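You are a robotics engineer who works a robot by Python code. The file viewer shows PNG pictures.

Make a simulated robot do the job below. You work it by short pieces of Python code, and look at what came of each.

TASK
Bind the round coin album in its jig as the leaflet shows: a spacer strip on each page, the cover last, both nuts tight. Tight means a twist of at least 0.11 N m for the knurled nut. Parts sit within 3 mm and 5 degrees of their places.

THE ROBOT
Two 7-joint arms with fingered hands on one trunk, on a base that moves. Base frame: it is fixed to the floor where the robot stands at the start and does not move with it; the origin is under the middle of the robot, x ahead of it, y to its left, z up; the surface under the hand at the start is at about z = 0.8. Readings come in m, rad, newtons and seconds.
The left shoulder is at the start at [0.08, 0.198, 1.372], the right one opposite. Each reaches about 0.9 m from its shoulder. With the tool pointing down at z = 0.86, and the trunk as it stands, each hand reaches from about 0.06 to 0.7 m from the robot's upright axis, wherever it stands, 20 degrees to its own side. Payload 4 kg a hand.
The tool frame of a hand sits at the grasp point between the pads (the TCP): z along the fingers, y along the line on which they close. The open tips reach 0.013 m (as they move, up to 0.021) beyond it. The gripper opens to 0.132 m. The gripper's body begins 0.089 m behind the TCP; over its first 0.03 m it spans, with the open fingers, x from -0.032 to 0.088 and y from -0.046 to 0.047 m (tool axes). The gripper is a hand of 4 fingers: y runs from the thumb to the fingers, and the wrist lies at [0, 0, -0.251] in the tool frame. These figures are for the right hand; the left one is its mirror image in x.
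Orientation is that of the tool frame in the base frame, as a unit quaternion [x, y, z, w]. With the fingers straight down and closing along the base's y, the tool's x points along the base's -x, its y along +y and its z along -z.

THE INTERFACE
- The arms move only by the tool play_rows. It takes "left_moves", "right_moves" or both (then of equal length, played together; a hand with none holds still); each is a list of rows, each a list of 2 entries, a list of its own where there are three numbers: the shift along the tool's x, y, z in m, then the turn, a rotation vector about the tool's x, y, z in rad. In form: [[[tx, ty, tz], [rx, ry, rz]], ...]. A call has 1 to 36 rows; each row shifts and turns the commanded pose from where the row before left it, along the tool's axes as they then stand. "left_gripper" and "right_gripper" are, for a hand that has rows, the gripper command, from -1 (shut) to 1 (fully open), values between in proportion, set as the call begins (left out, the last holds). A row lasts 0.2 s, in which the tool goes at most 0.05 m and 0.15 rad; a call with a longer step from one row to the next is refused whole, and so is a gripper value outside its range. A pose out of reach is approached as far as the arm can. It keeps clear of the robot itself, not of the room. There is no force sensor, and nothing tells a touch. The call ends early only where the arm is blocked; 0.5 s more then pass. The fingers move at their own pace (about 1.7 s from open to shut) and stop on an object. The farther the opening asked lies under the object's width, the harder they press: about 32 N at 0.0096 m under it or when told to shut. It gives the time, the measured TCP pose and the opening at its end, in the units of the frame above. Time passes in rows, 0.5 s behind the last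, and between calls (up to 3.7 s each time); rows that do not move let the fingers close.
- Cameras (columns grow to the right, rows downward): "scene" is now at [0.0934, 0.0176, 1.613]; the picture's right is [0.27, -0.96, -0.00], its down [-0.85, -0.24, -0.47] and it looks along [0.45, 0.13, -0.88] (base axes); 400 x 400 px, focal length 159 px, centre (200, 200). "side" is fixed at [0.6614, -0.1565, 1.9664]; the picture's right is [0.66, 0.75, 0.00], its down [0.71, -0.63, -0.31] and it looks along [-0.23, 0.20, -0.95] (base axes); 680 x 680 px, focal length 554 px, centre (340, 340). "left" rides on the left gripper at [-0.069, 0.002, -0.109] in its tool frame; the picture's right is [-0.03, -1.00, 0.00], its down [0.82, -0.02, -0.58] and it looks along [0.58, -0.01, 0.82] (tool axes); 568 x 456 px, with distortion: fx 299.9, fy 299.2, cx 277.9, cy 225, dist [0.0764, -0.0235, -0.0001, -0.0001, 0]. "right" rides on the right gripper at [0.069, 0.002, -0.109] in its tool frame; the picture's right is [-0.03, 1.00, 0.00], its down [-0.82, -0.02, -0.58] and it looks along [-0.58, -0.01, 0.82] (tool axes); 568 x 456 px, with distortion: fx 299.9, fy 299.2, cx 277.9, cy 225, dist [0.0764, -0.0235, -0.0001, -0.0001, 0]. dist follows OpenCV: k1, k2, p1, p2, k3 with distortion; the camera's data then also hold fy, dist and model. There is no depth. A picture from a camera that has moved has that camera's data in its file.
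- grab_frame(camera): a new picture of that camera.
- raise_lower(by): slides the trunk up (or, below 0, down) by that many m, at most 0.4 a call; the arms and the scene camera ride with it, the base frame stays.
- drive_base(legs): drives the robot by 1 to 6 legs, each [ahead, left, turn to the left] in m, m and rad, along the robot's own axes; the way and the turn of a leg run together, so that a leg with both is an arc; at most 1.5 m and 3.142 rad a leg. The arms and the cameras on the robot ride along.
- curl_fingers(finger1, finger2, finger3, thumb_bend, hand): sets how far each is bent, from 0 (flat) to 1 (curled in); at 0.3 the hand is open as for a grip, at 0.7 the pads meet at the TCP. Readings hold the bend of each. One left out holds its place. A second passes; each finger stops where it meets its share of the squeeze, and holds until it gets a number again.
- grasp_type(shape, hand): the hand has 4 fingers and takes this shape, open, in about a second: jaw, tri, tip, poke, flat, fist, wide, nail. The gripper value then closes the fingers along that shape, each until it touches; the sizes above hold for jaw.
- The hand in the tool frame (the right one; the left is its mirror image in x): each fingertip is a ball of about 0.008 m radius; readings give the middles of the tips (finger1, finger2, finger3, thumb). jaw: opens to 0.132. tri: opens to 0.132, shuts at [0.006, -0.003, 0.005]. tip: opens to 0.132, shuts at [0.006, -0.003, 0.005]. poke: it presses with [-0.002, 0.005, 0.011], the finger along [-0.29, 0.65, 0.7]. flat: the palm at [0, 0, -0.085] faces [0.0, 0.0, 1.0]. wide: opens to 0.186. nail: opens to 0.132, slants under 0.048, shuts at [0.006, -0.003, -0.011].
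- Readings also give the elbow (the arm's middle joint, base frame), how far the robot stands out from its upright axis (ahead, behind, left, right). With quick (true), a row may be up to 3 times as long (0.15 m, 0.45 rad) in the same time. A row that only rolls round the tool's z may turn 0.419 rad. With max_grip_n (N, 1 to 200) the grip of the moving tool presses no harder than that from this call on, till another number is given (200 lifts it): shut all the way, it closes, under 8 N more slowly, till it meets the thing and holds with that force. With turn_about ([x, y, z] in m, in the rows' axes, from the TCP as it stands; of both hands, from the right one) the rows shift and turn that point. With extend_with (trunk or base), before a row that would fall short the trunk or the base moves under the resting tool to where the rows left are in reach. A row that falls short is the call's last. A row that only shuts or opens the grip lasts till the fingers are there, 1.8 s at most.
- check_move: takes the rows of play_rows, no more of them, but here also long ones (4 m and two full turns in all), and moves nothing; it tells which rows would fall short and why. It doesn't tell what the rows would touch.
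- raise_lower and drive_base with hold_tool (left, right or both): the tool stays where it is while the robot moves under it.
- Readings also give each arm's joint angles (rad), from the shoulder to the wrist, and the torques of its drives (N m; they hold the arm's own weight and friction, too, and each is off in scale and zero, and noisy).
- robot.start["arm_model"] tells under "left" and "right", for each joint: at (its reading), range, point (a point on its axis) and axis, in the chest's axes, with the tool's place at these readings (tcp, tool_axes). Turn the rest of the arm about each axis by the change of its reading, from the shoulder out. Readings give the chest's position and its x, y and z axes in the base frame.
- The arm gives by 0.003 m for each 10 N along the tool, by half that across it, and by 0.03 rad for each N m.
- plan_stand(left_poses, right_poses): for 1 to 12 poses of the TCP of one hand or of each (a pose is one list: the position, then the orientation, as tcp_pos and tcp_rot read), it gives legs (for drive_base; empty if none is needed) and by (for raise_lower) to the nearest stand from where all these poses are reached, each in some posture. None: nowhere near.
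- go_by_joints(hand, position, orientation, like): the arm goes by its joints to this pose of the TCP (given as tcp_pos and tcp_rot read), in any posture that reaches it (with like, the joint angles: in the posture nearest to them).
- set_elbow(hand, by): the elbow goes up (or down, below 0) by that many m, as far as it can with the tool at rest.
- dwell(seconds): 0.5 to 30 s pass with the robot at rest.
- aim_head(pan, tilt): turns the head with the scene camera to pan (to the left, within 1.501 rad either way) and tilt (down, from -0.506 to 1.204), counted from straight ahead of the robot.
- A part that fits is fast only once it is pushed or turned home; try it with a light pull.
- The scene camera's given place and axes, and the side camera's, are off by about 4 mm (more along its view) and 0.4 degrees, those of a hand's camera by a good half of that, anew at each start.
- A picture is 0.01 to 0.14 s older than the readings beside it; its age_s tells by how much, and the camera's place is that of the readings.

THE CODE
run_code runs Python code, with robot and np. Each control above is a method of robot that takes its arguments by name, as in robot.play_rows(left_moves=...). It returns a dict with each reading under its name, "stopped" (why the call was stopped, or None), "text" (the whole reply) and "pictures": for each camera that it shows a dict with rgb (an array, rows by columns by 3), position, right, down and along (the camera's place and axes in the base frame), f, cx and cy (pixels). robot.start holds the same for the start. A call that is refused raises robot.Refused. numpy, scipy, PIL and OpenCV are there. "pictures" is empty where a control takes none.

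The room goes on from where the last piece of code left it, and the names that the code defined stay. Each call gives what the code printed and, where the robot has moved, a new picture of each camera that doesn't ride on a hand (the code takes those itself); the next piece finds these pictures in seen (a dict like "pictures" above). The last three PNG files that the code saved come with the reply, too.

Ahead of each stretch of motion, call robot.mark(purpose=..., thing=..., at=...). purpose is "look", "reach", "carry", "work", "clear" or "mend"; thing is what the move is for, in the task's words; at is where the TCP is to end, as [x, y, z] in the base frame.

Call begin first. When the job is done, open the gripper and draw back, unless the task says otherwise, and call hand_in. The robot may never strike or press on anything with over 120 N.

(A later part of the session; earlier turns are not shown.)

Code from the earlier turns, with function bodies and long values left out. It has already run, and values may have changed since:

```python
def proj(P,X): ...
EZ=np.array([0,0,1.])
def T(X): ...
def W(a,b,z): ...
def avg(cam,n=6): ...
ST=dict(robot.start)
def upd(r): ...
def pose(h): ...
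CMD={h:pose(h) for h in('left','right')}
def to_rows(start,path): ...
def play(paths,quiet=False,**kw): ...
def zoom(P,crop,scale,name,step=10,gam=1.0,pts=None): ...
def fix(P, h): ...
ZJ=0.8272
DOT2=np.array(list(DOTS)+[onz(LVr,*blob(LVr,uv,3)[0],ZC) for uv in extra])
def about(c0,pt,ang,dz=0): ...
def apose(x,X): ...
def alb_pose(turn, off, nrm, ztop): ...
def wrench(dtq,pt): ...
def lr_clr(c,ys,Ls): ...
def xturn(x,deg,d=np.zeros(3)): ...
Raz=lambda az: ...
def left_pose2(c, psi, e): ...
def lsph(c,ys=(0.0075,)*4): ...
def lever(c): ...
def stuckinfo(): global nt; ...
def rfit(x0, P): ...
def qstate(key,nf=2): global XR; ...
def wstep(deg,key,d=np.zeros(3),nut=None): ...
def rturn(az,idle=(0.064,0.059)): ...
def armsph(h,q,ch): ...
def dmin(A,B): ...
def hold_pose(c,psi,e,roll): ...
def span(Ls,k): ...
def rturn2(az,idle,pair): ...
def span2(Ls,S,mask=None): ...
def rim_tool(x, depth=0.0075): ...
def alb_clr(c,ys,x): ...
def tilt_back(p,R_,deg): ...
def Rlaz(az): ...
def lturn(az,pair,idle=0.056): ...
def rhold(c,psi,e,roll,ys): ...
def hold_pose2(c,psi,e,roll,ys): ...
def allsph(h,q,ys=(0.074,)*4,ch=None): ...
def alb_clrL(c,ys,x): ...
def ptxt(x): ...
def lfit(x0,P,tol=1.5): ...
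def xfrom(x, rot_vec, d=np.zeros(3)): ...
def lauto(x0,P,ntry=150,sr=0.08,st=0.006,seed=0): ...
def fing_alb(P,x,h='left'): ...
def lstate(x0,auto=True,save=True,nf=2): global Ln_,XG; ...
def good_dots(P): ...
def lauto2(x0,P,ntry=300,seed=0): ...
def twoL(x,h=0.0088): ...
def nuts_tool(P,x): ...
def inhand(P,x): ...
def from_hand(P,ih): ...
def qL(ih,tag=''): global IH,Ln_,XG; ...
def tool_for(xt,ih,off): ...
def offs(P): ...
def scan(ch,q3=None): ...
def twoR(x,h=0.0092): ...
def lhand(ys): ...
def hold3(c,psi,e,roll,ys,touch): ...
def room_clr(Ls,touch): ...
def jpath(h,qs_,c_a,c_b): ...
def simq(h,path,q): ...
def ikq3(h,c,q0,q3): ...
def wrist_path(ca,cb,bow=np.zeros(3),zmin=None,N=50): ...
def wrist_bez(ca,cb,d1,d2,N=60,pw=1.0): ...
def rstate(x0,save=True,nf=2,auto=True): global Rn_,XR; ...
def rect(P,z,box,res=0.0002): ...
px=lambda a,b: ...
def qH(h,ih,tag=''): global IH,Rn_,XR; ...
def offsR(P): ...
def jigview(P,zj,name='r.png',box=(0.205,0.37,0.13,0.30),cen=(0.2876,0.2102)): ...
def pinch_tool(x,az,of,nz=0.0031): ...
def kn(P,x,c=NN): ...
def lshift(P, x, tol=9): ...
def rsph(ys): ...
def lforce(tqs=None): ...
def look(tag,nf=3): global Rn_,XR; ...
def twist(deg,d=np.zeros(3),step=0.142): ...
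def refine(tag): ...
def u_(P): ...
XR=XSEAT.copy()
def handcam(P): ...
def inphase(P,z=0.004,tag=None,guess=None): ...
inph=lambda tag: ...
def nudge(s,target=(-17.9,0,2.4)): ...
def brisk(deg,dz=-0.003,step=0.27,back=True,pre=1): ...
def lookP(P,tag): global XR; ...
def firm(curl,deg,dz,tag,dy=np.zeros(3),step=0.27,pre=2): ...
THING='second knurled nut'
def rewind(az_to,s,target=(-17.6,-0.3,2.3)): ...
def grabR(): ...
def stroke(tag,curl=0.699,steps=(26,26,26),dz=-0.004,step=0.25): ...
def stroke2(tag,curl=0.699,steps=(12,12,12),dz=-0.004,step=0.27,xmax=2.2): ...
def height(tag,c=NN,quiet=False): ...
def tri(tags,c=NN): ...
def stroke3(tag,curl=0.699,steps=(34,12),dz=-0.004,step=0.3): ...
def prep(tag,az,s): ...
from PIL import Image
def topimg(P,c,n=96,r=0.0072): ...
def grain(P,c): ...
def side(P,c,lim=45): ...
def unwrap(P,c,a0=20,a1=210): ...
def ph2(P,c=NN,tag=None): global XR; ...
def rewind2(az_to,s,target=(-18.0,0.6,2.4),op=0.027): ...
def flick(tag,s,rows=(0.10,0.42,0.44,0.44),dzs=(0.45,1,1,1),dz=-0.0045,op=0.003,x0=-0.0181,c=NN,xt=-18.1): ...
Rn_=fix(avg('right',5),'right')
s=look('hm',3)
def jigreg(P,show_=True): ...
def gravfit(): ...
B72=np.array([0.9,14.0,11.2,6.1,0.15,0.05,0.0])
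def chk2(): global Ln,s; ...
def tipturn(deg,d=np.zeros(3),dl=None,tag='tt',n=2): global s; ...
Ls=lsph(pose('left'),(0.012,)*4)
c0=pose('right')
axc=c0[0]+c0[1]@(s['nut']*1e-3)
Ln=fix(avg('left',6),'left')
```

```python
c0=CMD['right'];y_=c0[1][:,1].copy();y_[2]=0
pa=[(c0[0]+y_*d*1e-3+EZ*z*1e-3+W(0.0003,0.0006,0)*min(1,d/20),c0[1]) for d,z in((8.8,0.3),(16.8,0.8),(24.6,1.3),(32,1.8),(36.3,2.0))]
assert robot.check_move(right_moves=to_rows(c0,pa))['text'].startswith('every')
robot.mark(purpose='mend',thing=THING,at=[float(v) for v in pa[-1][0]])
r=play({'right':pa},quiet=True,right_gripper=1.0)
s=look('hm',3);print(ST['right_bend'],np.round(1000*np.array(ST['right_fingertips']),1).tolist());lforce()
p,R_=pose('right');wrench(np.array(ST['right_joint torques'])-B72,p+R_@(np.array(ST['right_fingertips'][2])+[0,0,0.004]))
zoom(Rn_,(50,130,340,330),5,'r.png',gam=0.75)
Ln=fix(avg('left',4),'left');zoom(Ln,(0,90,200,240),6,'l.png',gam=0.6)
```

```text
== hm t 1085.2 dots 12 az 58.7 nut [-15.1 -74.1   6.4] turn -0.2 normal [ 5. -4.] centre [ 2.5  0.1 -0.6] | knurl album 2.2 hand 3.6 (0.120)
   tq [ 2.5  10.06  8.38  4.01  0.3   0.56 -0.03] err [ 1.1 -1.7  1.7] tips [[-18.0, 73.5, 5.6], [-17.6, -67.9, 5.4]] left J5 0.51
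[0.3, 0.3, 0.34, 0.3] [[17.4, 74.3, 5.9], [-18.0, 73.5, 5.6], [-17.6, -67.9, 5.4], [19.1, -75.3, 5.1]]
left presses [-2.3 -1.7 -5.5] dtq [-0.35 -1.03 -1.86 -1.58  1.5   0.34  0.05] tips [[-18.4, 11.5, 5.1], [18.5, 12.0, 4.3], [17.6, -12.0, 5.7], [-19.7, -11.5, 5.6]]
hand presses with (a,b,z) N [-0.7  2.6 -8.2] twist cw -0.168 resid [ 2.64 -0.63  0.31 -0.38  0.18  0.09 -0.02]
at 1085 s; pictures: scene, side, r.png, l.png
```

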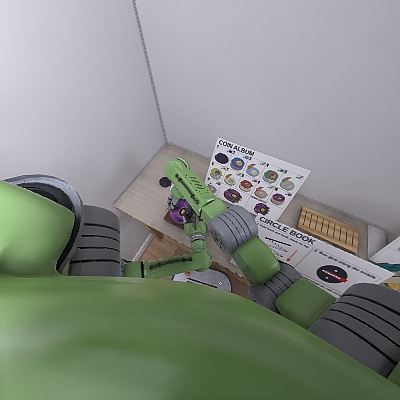

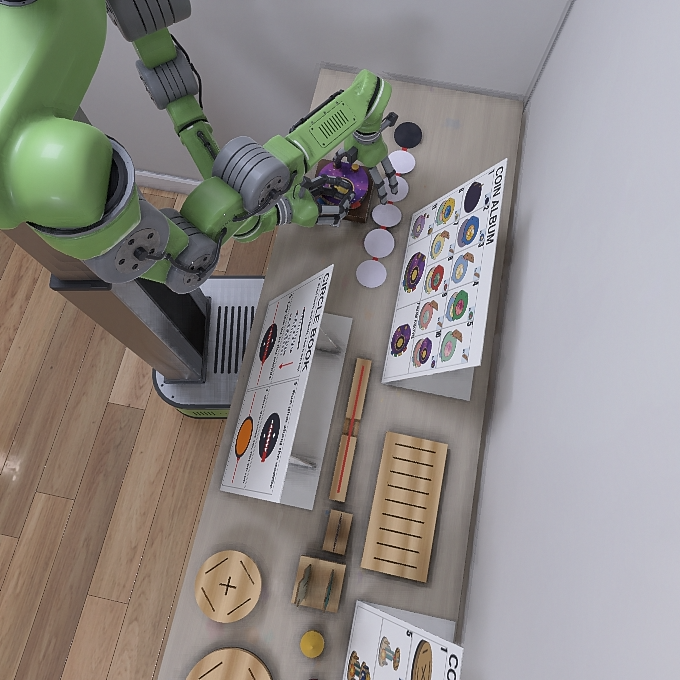

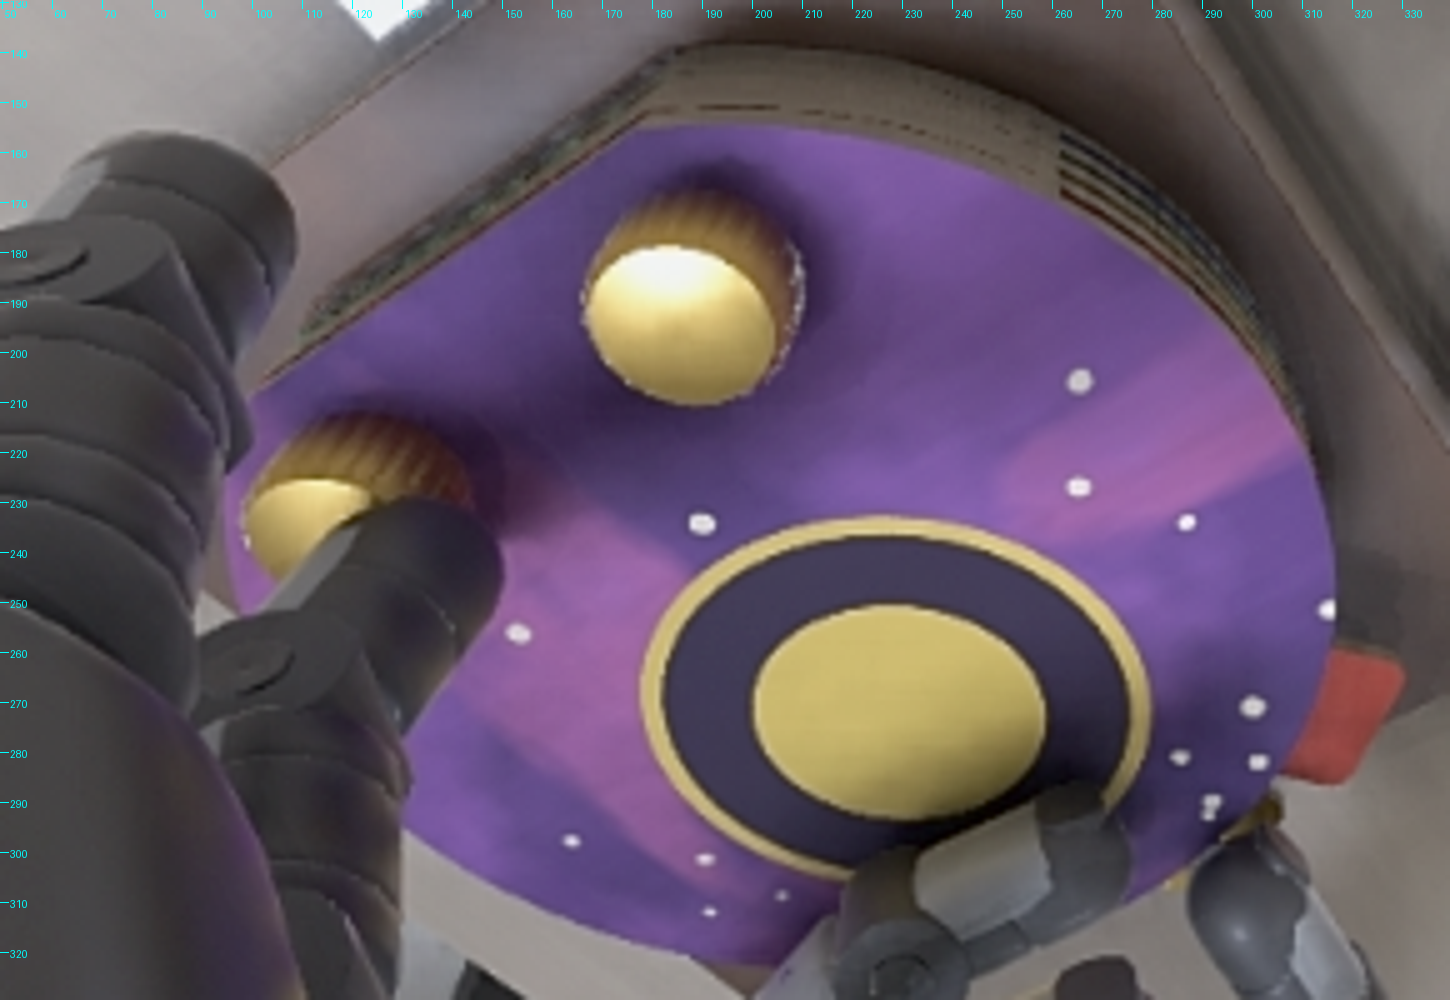

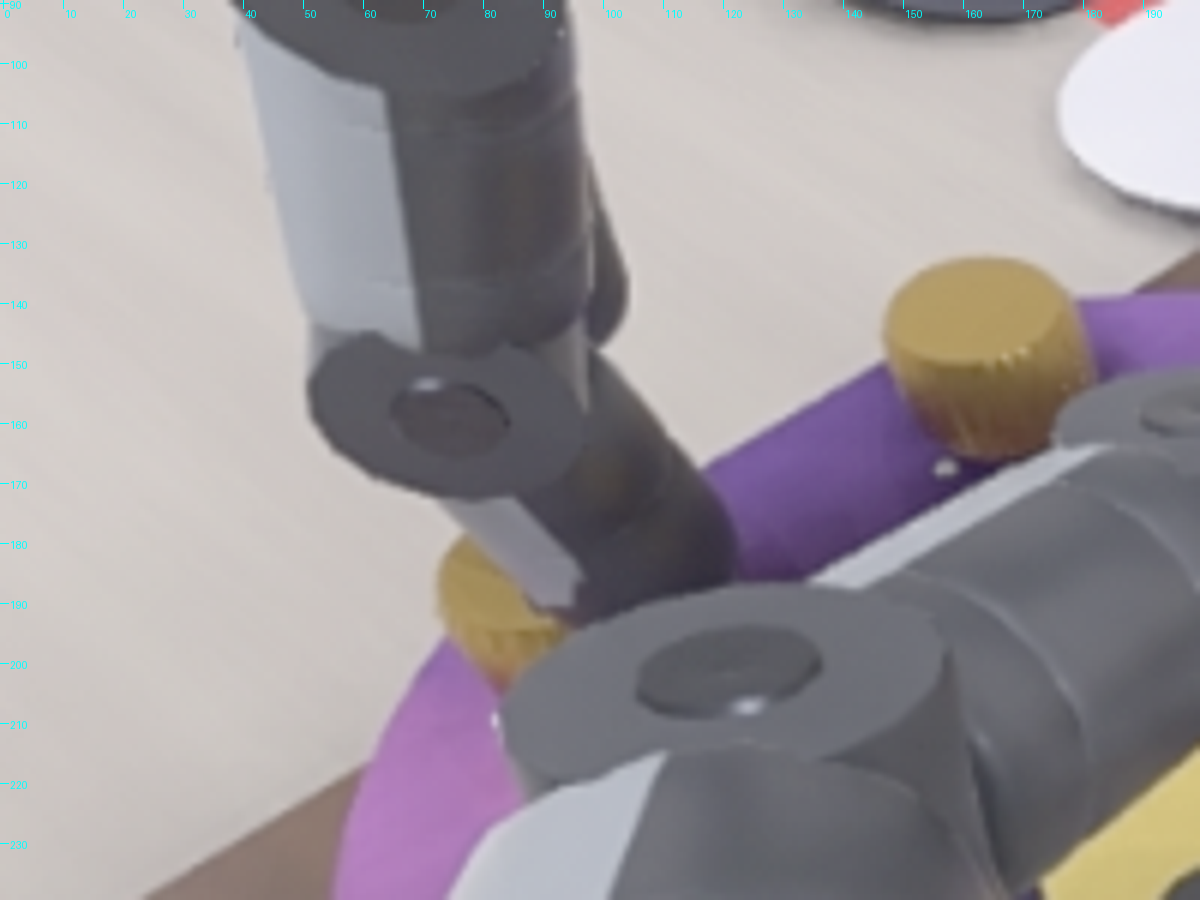

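```python
def fmove(steps,purpose='mend',**kw):
    global s,Ln
    c0=CMD['right'];y_=c0[1][:,1].copy();y_[2]=0;x_=c0[1][:,0].copy();x_[2]=0
    pa=[(c0[0]+(x_*a+y_*b+EZ*z)*1e-3,c0[1]) for a,b,z in steps]
    robot.mark(purpose=purpose,thing=THING,at=[float(v) for v in pa[-1][0]])
    r=play({'right':pa},quiet=True,**kw)
    s=look('hm',3);ft=1000*np.array(ST['right_fingertips'][2]);print('tip-nut',np.round(ft-s['nut'],1),ST['right_bend']);lforce()
    p,R_=pose('right');w_=wrench(np.array(ST['right_joint torques'])-B72,p+R_@(ft*1e-3+[0,0,0.004]));print('tool',np.round(w_[:3]@R_,1))
    zoom(Rn_,(50,130,340,330),5,'r.png',gam=0.75)
    Ln=fix(avg('left',4),'left');zoom(Ln,(0,90,200,240),6,'l.png',gam=0.6)
fmove([(-0.3,3,1),(-0.7,5.5,2.8),(-1,7,4)])
```

```text
== hm t 1086.3 dots 12 az 57.9 nut [-15.  -80.8   4.1] turn 0.5 normal [ 33. -44.] centre [ 4.5 -2.1  2.5] | knurl album 1.9 hand 4.1 (0.125)
   tq [ 0.88 10.14  8.97  4.59  0.55  0.51  0.  ] err [ 2.4 -3.   1.3] tips [[-18.0, 73.5, 5.6], [-18.2, -73.5, 4.8]] left J5 1.38
tip-nut [-3.2  7.3  0.7] [0.3, 0.3, 0.3, 0.3]
left presses [ -0.4  -0.6 -10.3] dtq [ 0.29 -1.67 -3.53 -2.56  2.37  0.49  0.15] tips [[-18.4, 11.5, 5.1], [18.0, 10.8, 4.1], [17.6, -12.0, 5.7], [-19.7, -11.5, 5.6]]
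hand presses with (a,b,z) N [-1.9  2.4 -6.4] twist cw -0.113 resid [ 1.48 -1.13  0.32 -0.06  0.1   0.05 -0.01]
tool [ 1.  -3.   6.3]
at 1086 s; pictures: scene, side, r.png, l.png
```

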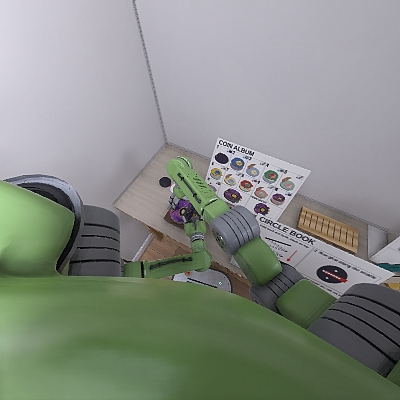

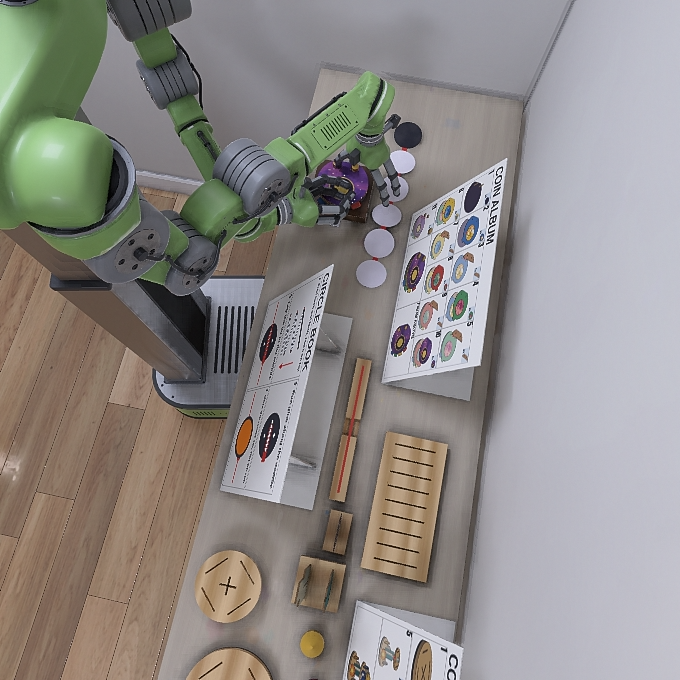

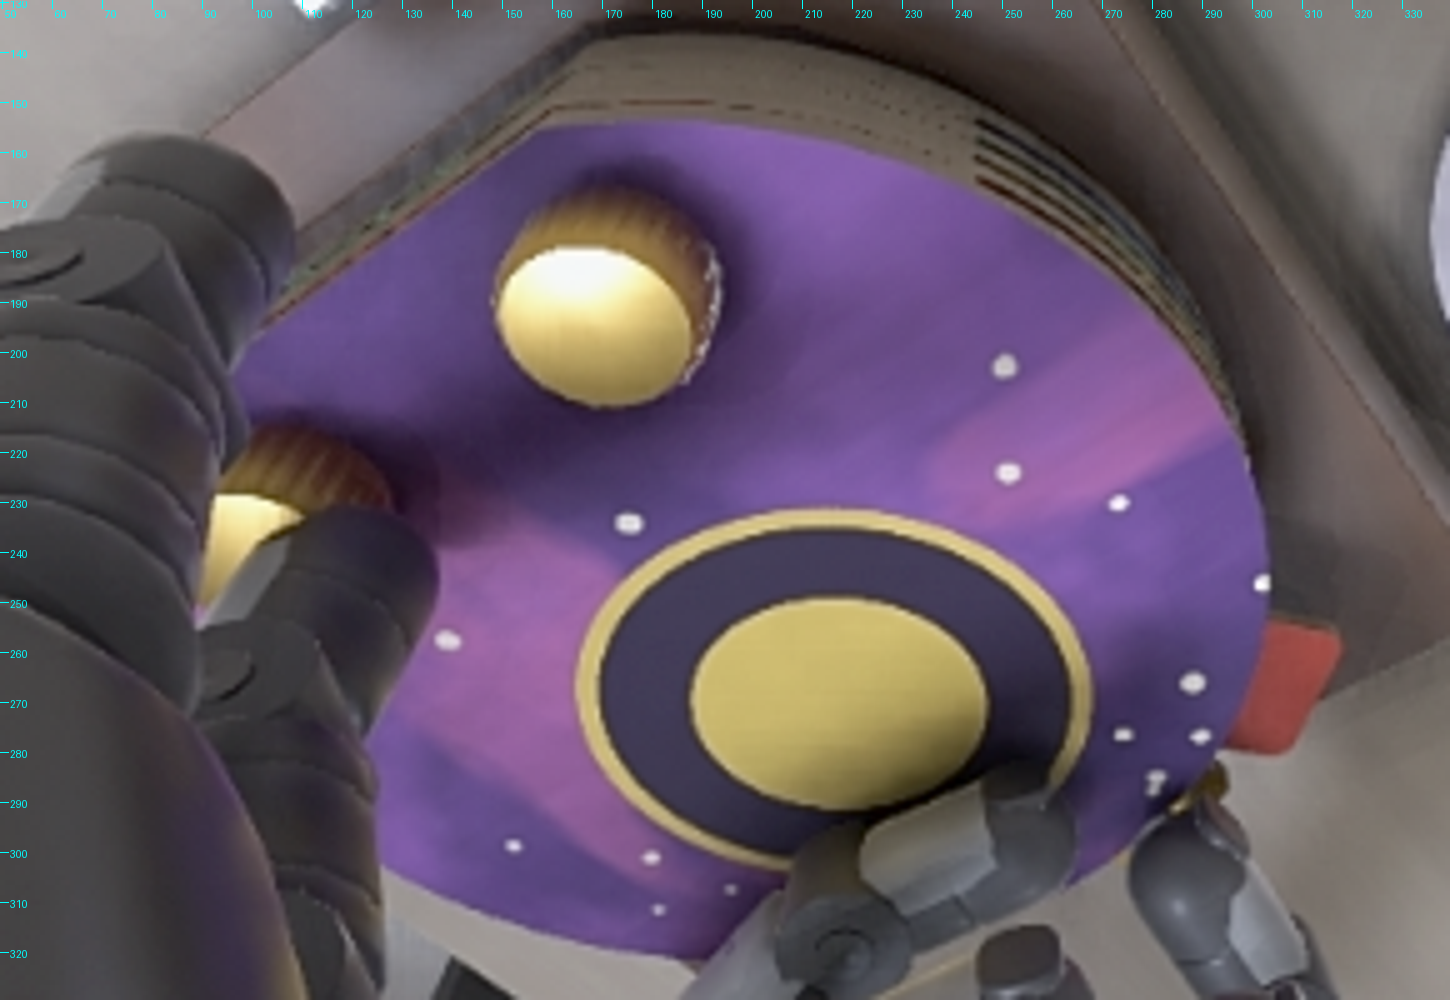

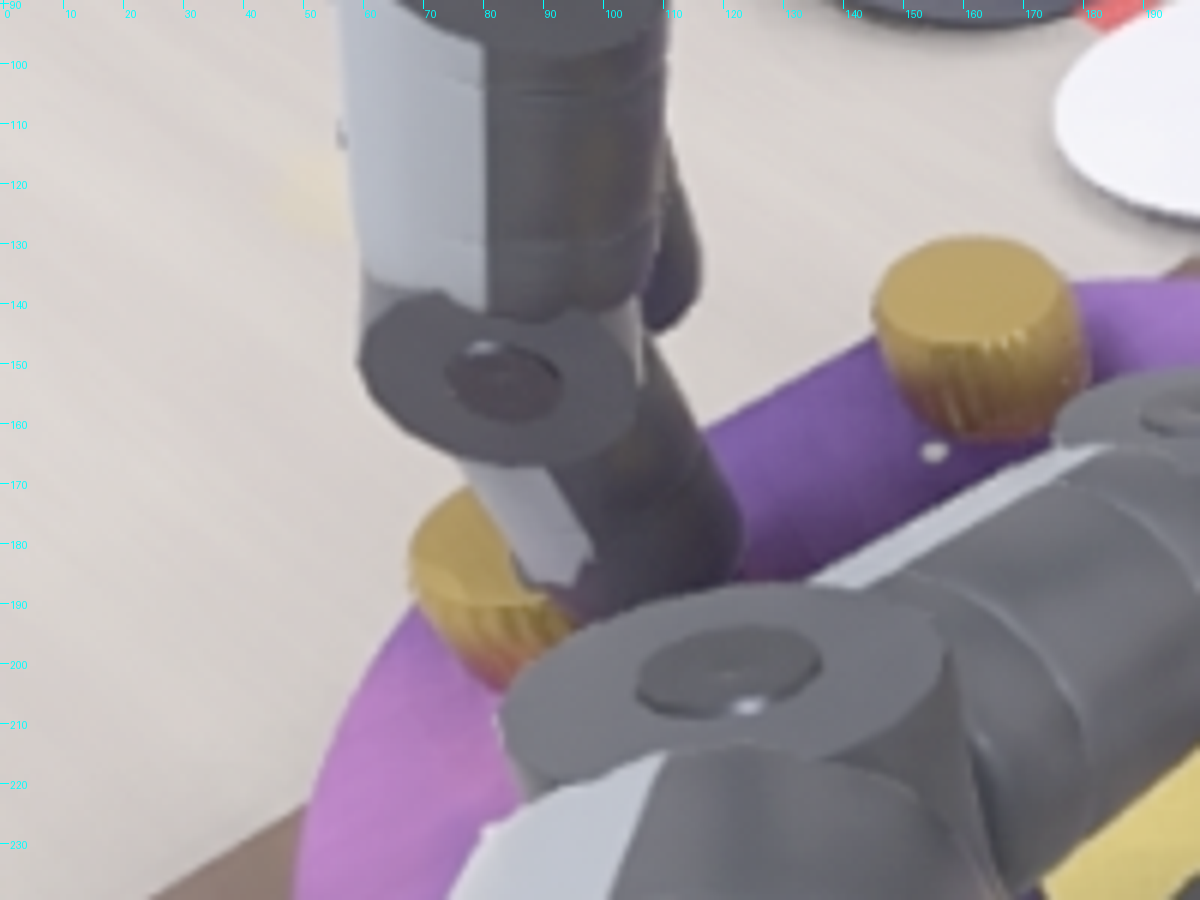

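```python
r=upd(robot.dwell(seconds=4))
s=look('hm',4);ft=1000*np.array(ST['right_fingertips'][2]);print('tip-nut',np.round(ft-s['nut'],1),ST['right_bend']);lforce()
Ln=fix(avg('left',4),'left');zoom(Ln,(0,90,200,240),6,'l.png',gam=0.6)
```

```text
== hm t 1090.3 dots 4 az 62.9 nut [-10.1 -83.6   1.3] turn -4.5 normal [  -4. -108.] centre [-0.4  2.4 -1. ] | knurl album 8.4 hand 5.5 (0.024)
   tq [ 1.4  14.11 12.17  6.64 -0.09 -0.23 -0.03] err [ 1.7 -4.2 -2.9] tips [[-17.4, 74.1, 5.7], [-18.2, -73.5, 4.8]] left J5 1.0
tip-nut [-8.1 10.1  3.5] [0.3, 0.3, 0.3, 0.29]
left presses [-1.4 -2.  -8.1] dtq [-0.43 -1.06 -2.53 -2.14  1.99  0.32  0.11] tips [[-18.4, 11.5, 5.1], [18.1, 11.9, 4.9], [17.6, -12.0, 5.7], [-19.7, -11.5, 5.6]]
at 1092 s; pictures: scene, side, l.png
```

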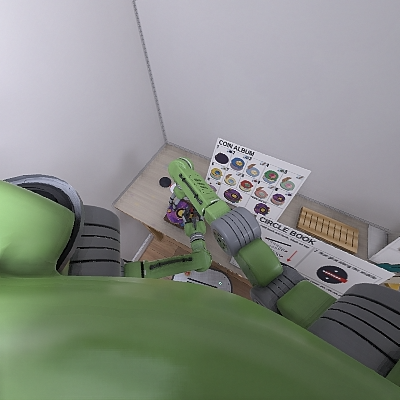

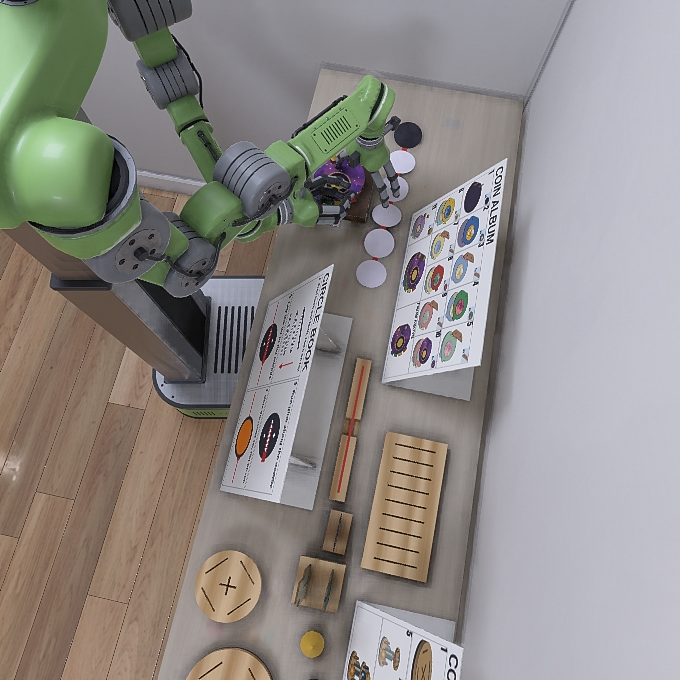

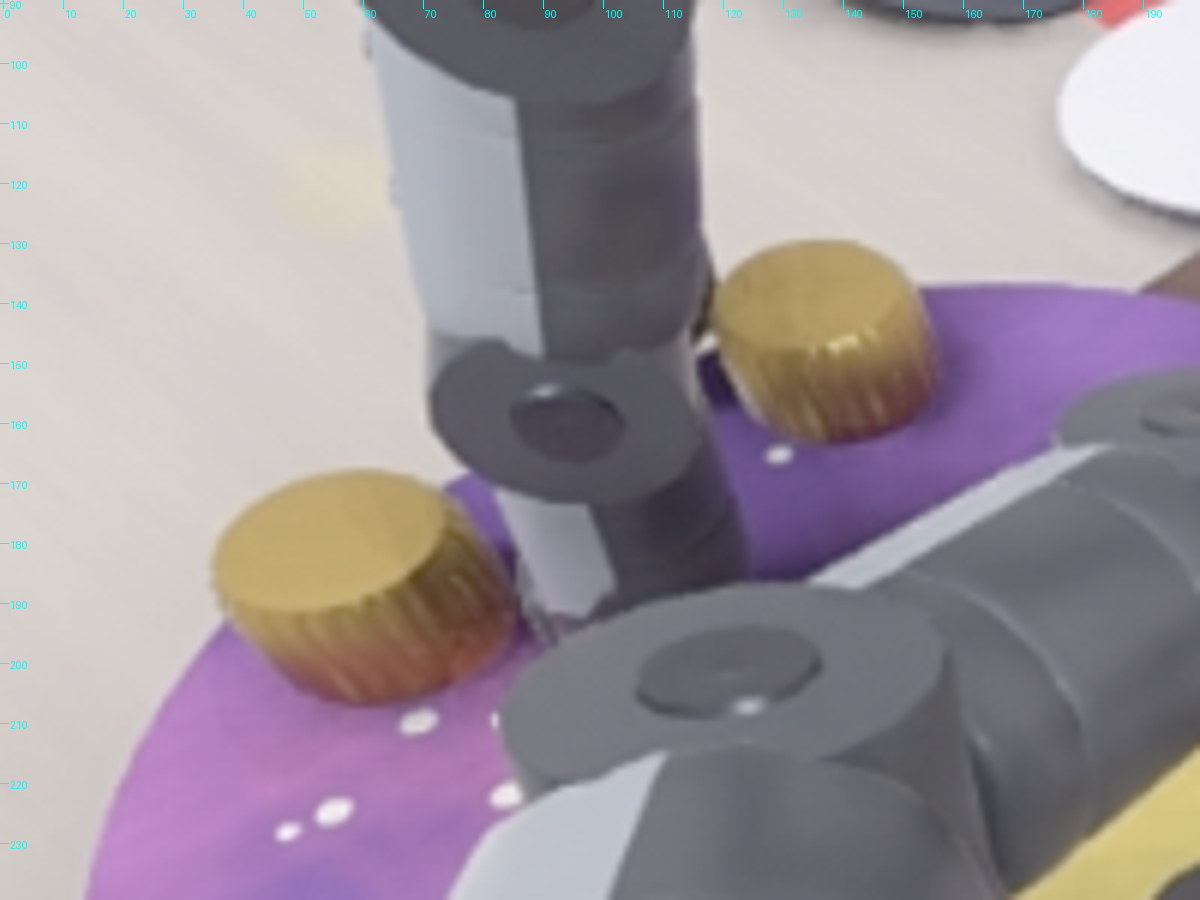

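```python
Rn_=fix(avg('right',5),'right');Ln_=fix(avg('left',5),'left')
x0=np.r_[xturn(np.r_[alb_pose(0,(0,0),(0,0),0.8601)[:6],np.zeros(6)],6)[:6],np.zeros(6)];x0[3:6]+=W(-0.008,0.003,0.004)
rstate(x0,nf=4)
Image.fromarray(Rn_['rgb']).resize((1136,912),Image.LANCZOS).save('r0.png');Image.fromarray(Ln_['rgb']).resize((1136,912),Image.LANCZOS).save('l.png')
```

```text
matched 10 of 33
dots 11 rms 0.31
centre [0.2806 0.2205 0.8487] normal [ 21. -24.] turn -1.5
tips in album frame (a,b,z,r) [[137.0, -23.9, 13.8, 139.0], [119.4, -53.9, 13.5, 131.0], [-8.7, 19.4, 10.3, 21.2], [9.9, 52.4, 10.5, 53.4]] z [0.859  0.8584 0.8596 0.8602]
nuts [[-7.5, -94.9, 3.3], [14.6, -57.3, 4.7]] normal in tool [14. 28.] hand err [ 1.7 -4.2 -2.9] tips [[17.4, 74.3, 5.9], [-17.4, 74.1, 5.7], [-18.2, -73.5, 4.8], [19.8, -73.9, 5.1]]
at 1098 s; pictures: r.png, r0.png, l.png
```

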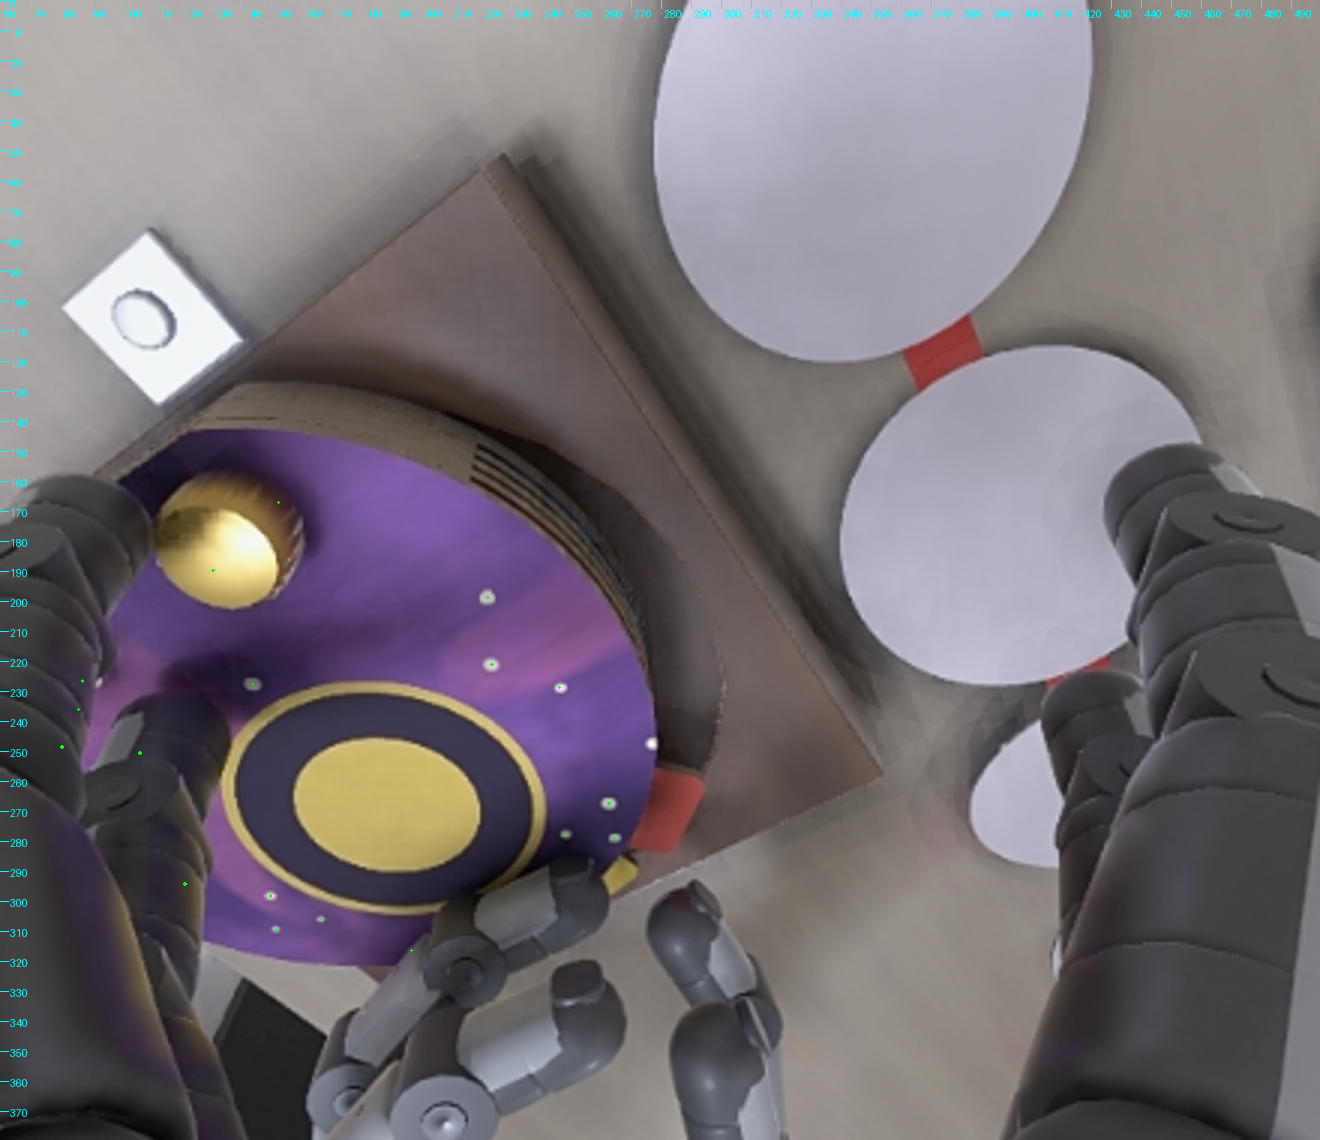

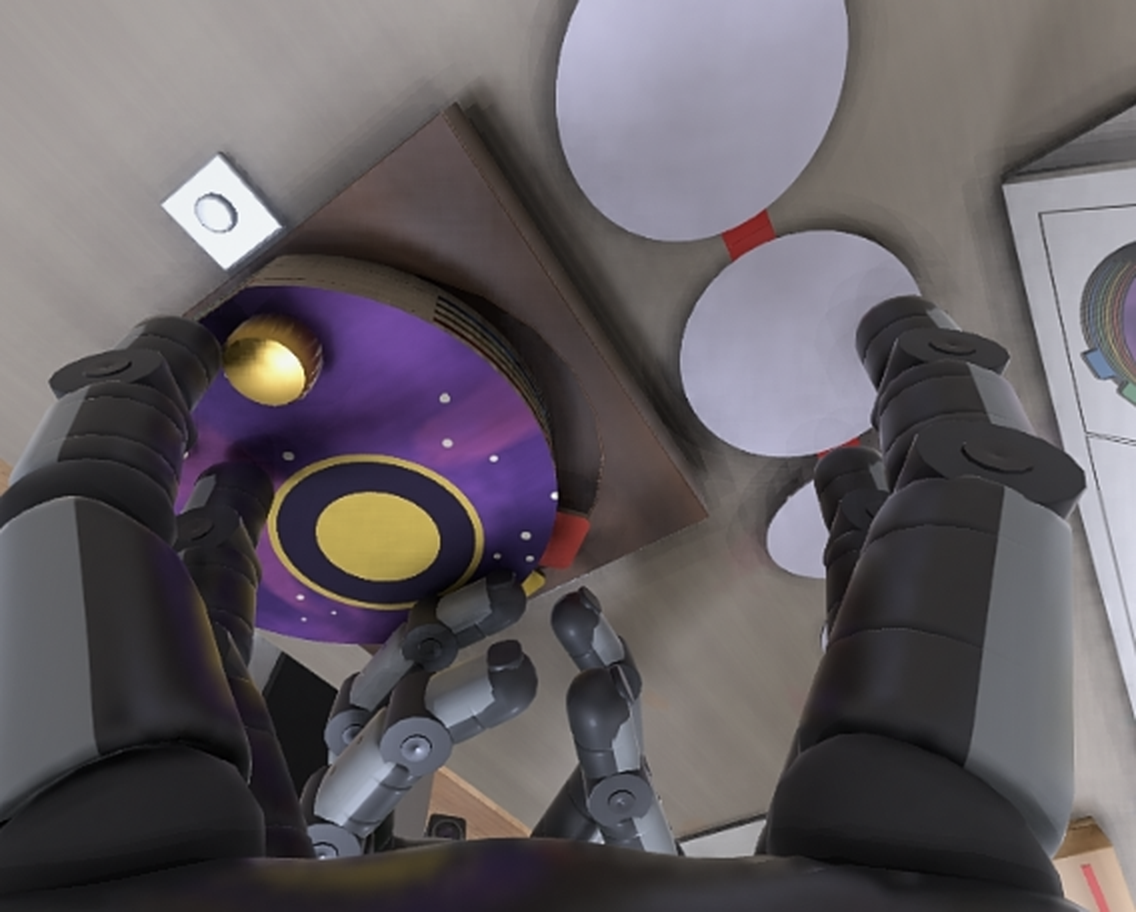

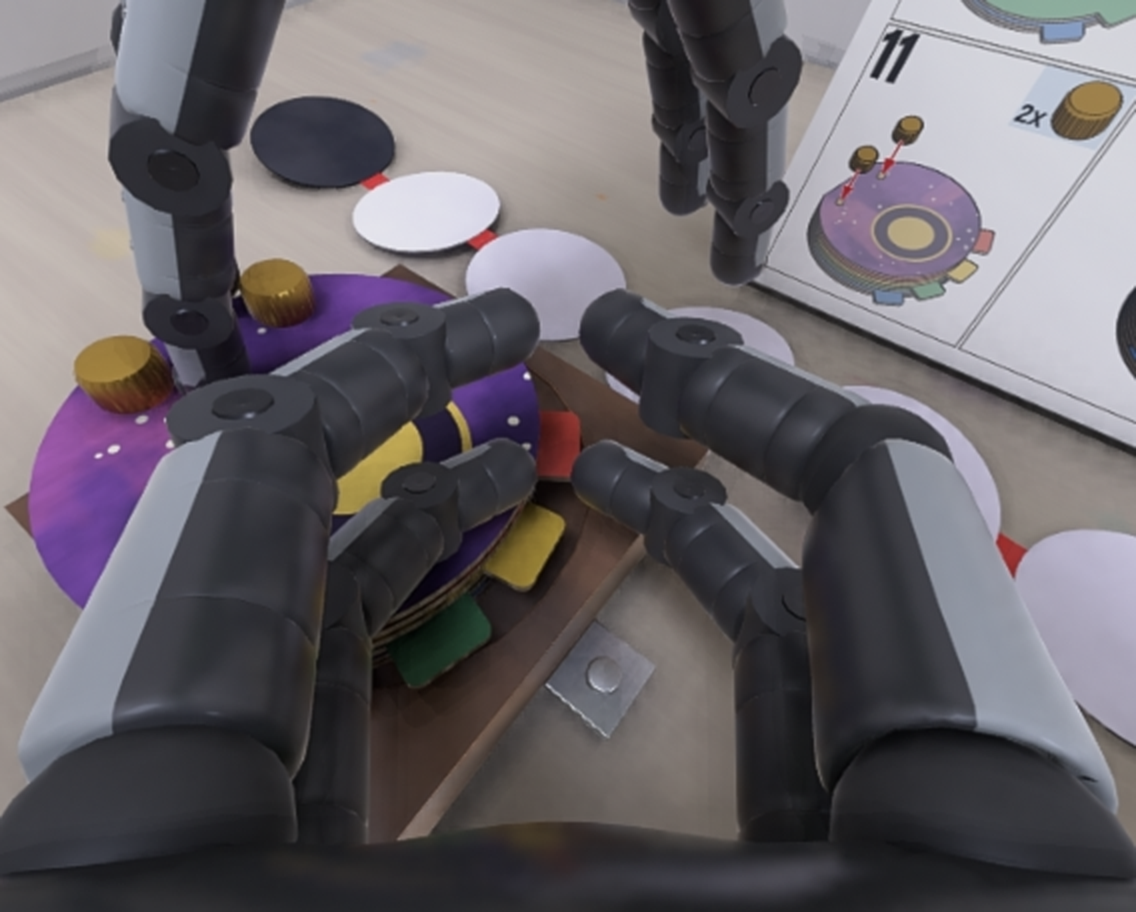

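```python
x,n=rfit(XR,Rn_);XR=x;ptxt(XR);print(n);fing_alb(Rn_,XR,'right')
XG=lfit(XR,Ln_);ptxt(XG);fing_alb(Ln_,XG)
zoom(Ln_,(0,110,340,370),4,'l.png',pts=proj(Ln_,apose(XG,DOT2)),gam=0.8)
jigview(Rn_,ZJ)
```

```text
centre [0.2806 0.2205 0.8487] normal [ 21. -23.] turn -1.4
11
tips in album frame (a,b,z,r) [[137.0, -23.9, 13.7, 139.0], [119.4, -53.9, 13.4, 131.0], [-8.7, 19.3, 10.3, 21.2], [10.0, 52.4, 10.5, 53.4]] z [0.859  0.8584 0.8596 0.8602]
dots 4 rms 0.06
centre [0.28   0.2214 0.8485] normal [-15. -26.] turn -3.4
tips in album frame (a,b,z,r) [[31.3, -44.5, 41.9, 54.4], [21.7, -53.0, 7.7, 57.2], [38.3, -70.2, 8.1, 79.9], [47.3, -61.1, 43.1, 77.3]] z [0.8896 0.855  0.8552 0.8906]
at 1098 s; pictures: l.png, r.png
```

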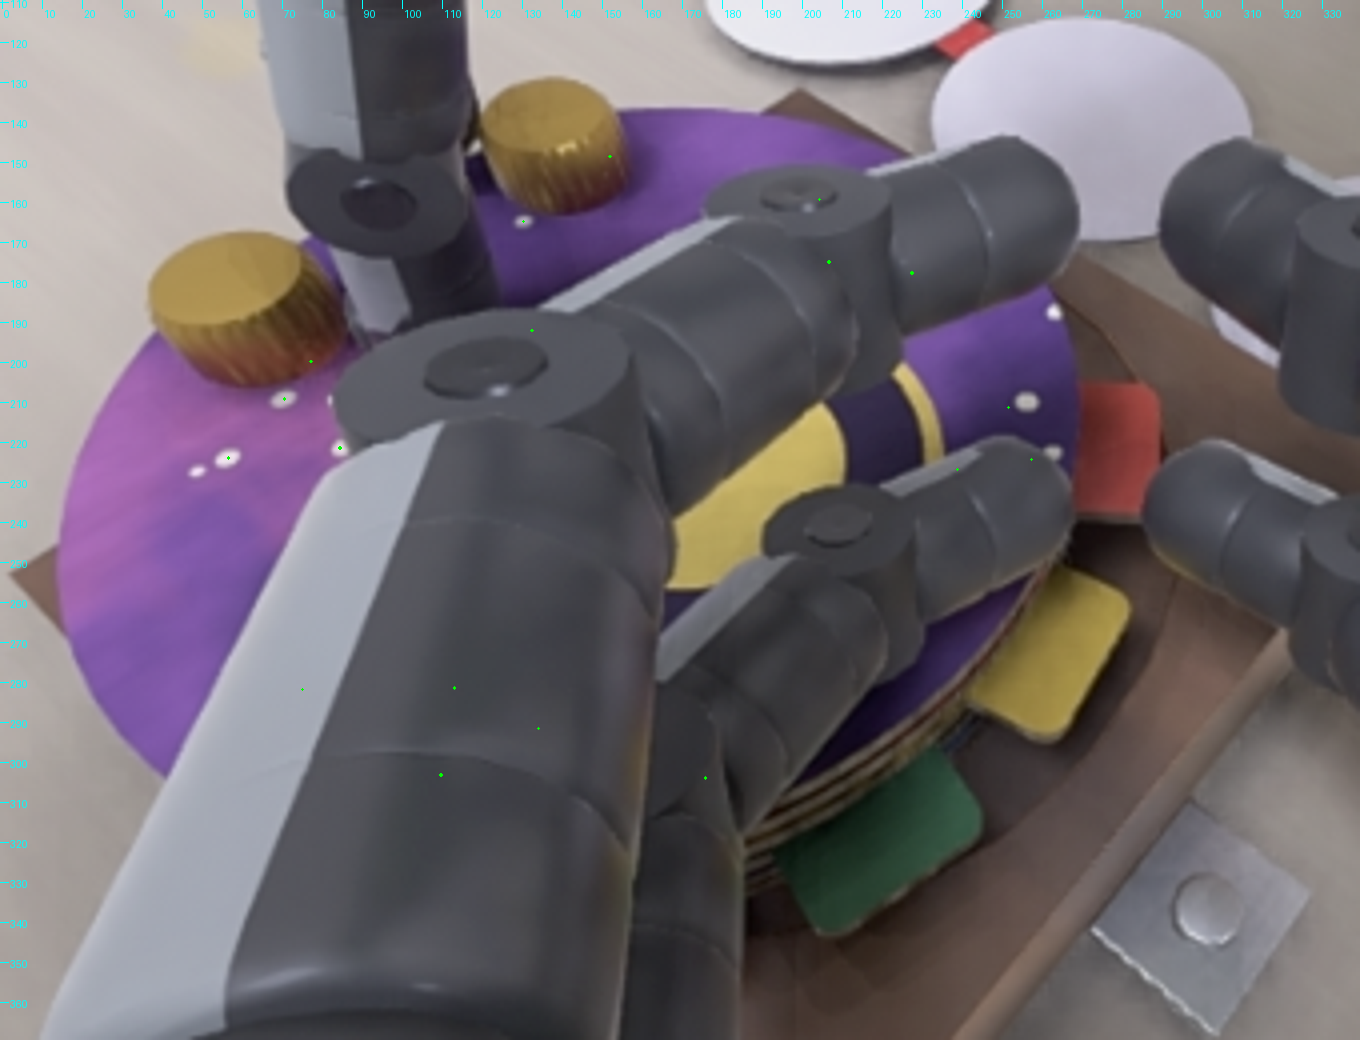

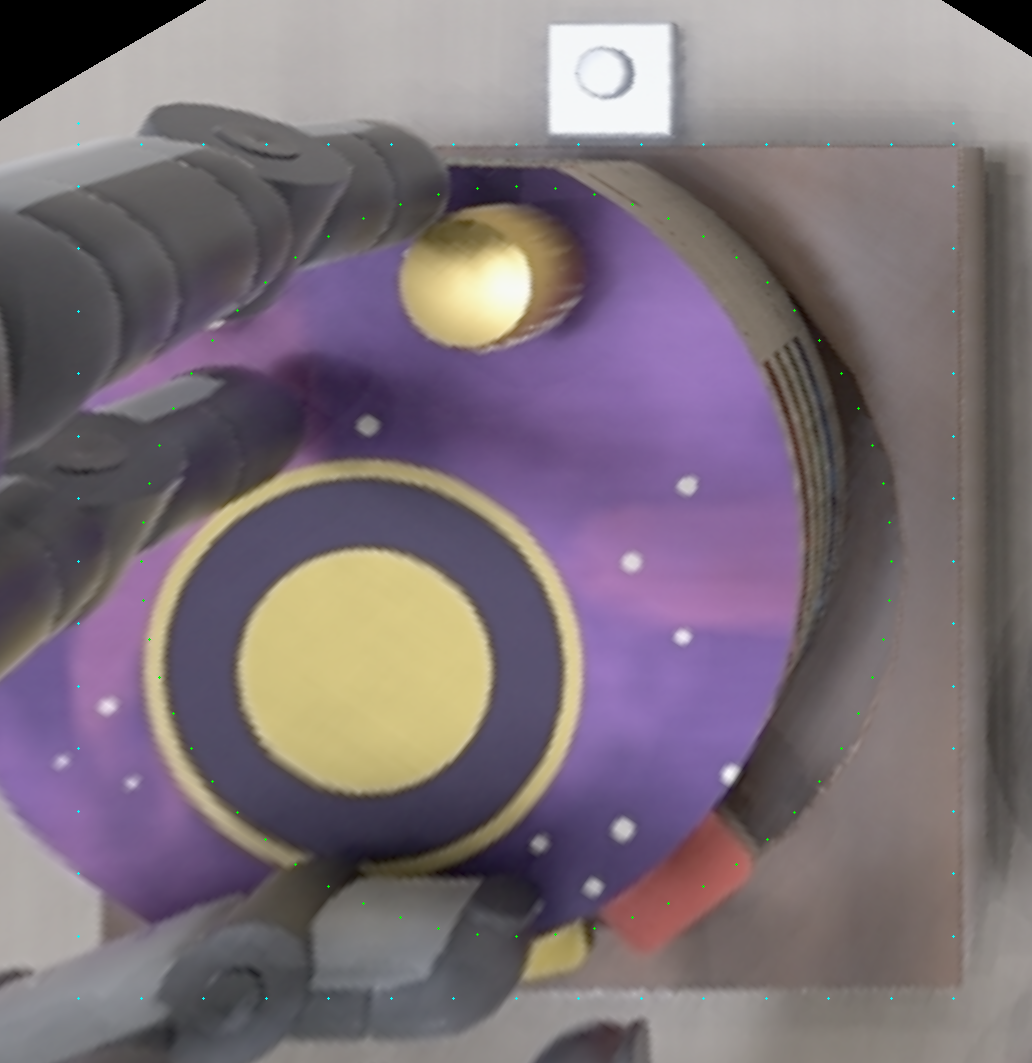

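```python
def both_slide(dr,dl,ts=(0.3,0.7,1.0),tl=None):
    cr=CMD['right'];cl=CMD['left'];tl=ts if tl is None else tl
    pr=[(cr[0]+W(*np.array(dr)*1e-3)*t,cr[1]) for t in ts];pl=[(cl[0]+W(dl[0]*t*1e-3,dl[1]*t*1e-3,dl[2]*u*1e-3),cl[1]) for t,u in zip(ts,tl)]
    robot.mark(purpose='mend',thing='coin album in its jig',at=[float(v) for v in pr[-1][0]])
    r=play({'right':pr,'left':pl},quiet=True);assert not r['stopped']
both_slide((7,-7.3,-2.5),(7.5,-7.8,1.2),tl=(0.8,1,1))
x0=XR.copy();x0[3:6]+=W(0.006,-0.006,0);rstate(x0,nf=3,save=False);jigview(Rn_,ZJ);lforce();print(ST['right_joint torques'])
Ln_=fix(avg('left',3),'left');zoom(Ln_,(0,110,340,370),4,'l.png',gam=0.8)
```

```text
matched 11 of 35
dots 12 rms 0.21
centre [0.2898 0.2098 0.8488] normal [ 8. -8.] turn -5.1
tips in album frame (a,b,z,r) [[136.3, -10.4, 10.2, 136.7], [120.7, -41.5, 9.6, 127.6], [-11.8, 23.5, 9.0, 26.4], [3.6, 56.5, 9.1, 56.7]] z [0.8577 0.8571 0.8581 0.8582]
nuts [[-8.5, -89.6, 2.6], [11.2, -50.6, 3.4]] normal in tool [21. 10.] hand err [ 1.7 -3.  -3.2] tips [[17.4, 74.3, 5.9], [-17.4, 74.1, 5.7], [-18.2, -73.5, 4.8], [18.2, -74.4, 5.5]]
left presses [-0.9 -1.6 -5.2] dtq [-0.12 -0.22 -1.46 -1.27  1.31  0.2   0.07] tips [[-18.4, 11.5, 5.1], [18.1, 11.9, 4.9], [17.6, -12.0, 5.7], [-19.7, -11.5, 5.6]]
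[0.88, 14.74, 12.68, 6.79, 0.03, -0.09, 0.01]
at 1104 s; pictures: scene, side, r.png, l.png
```

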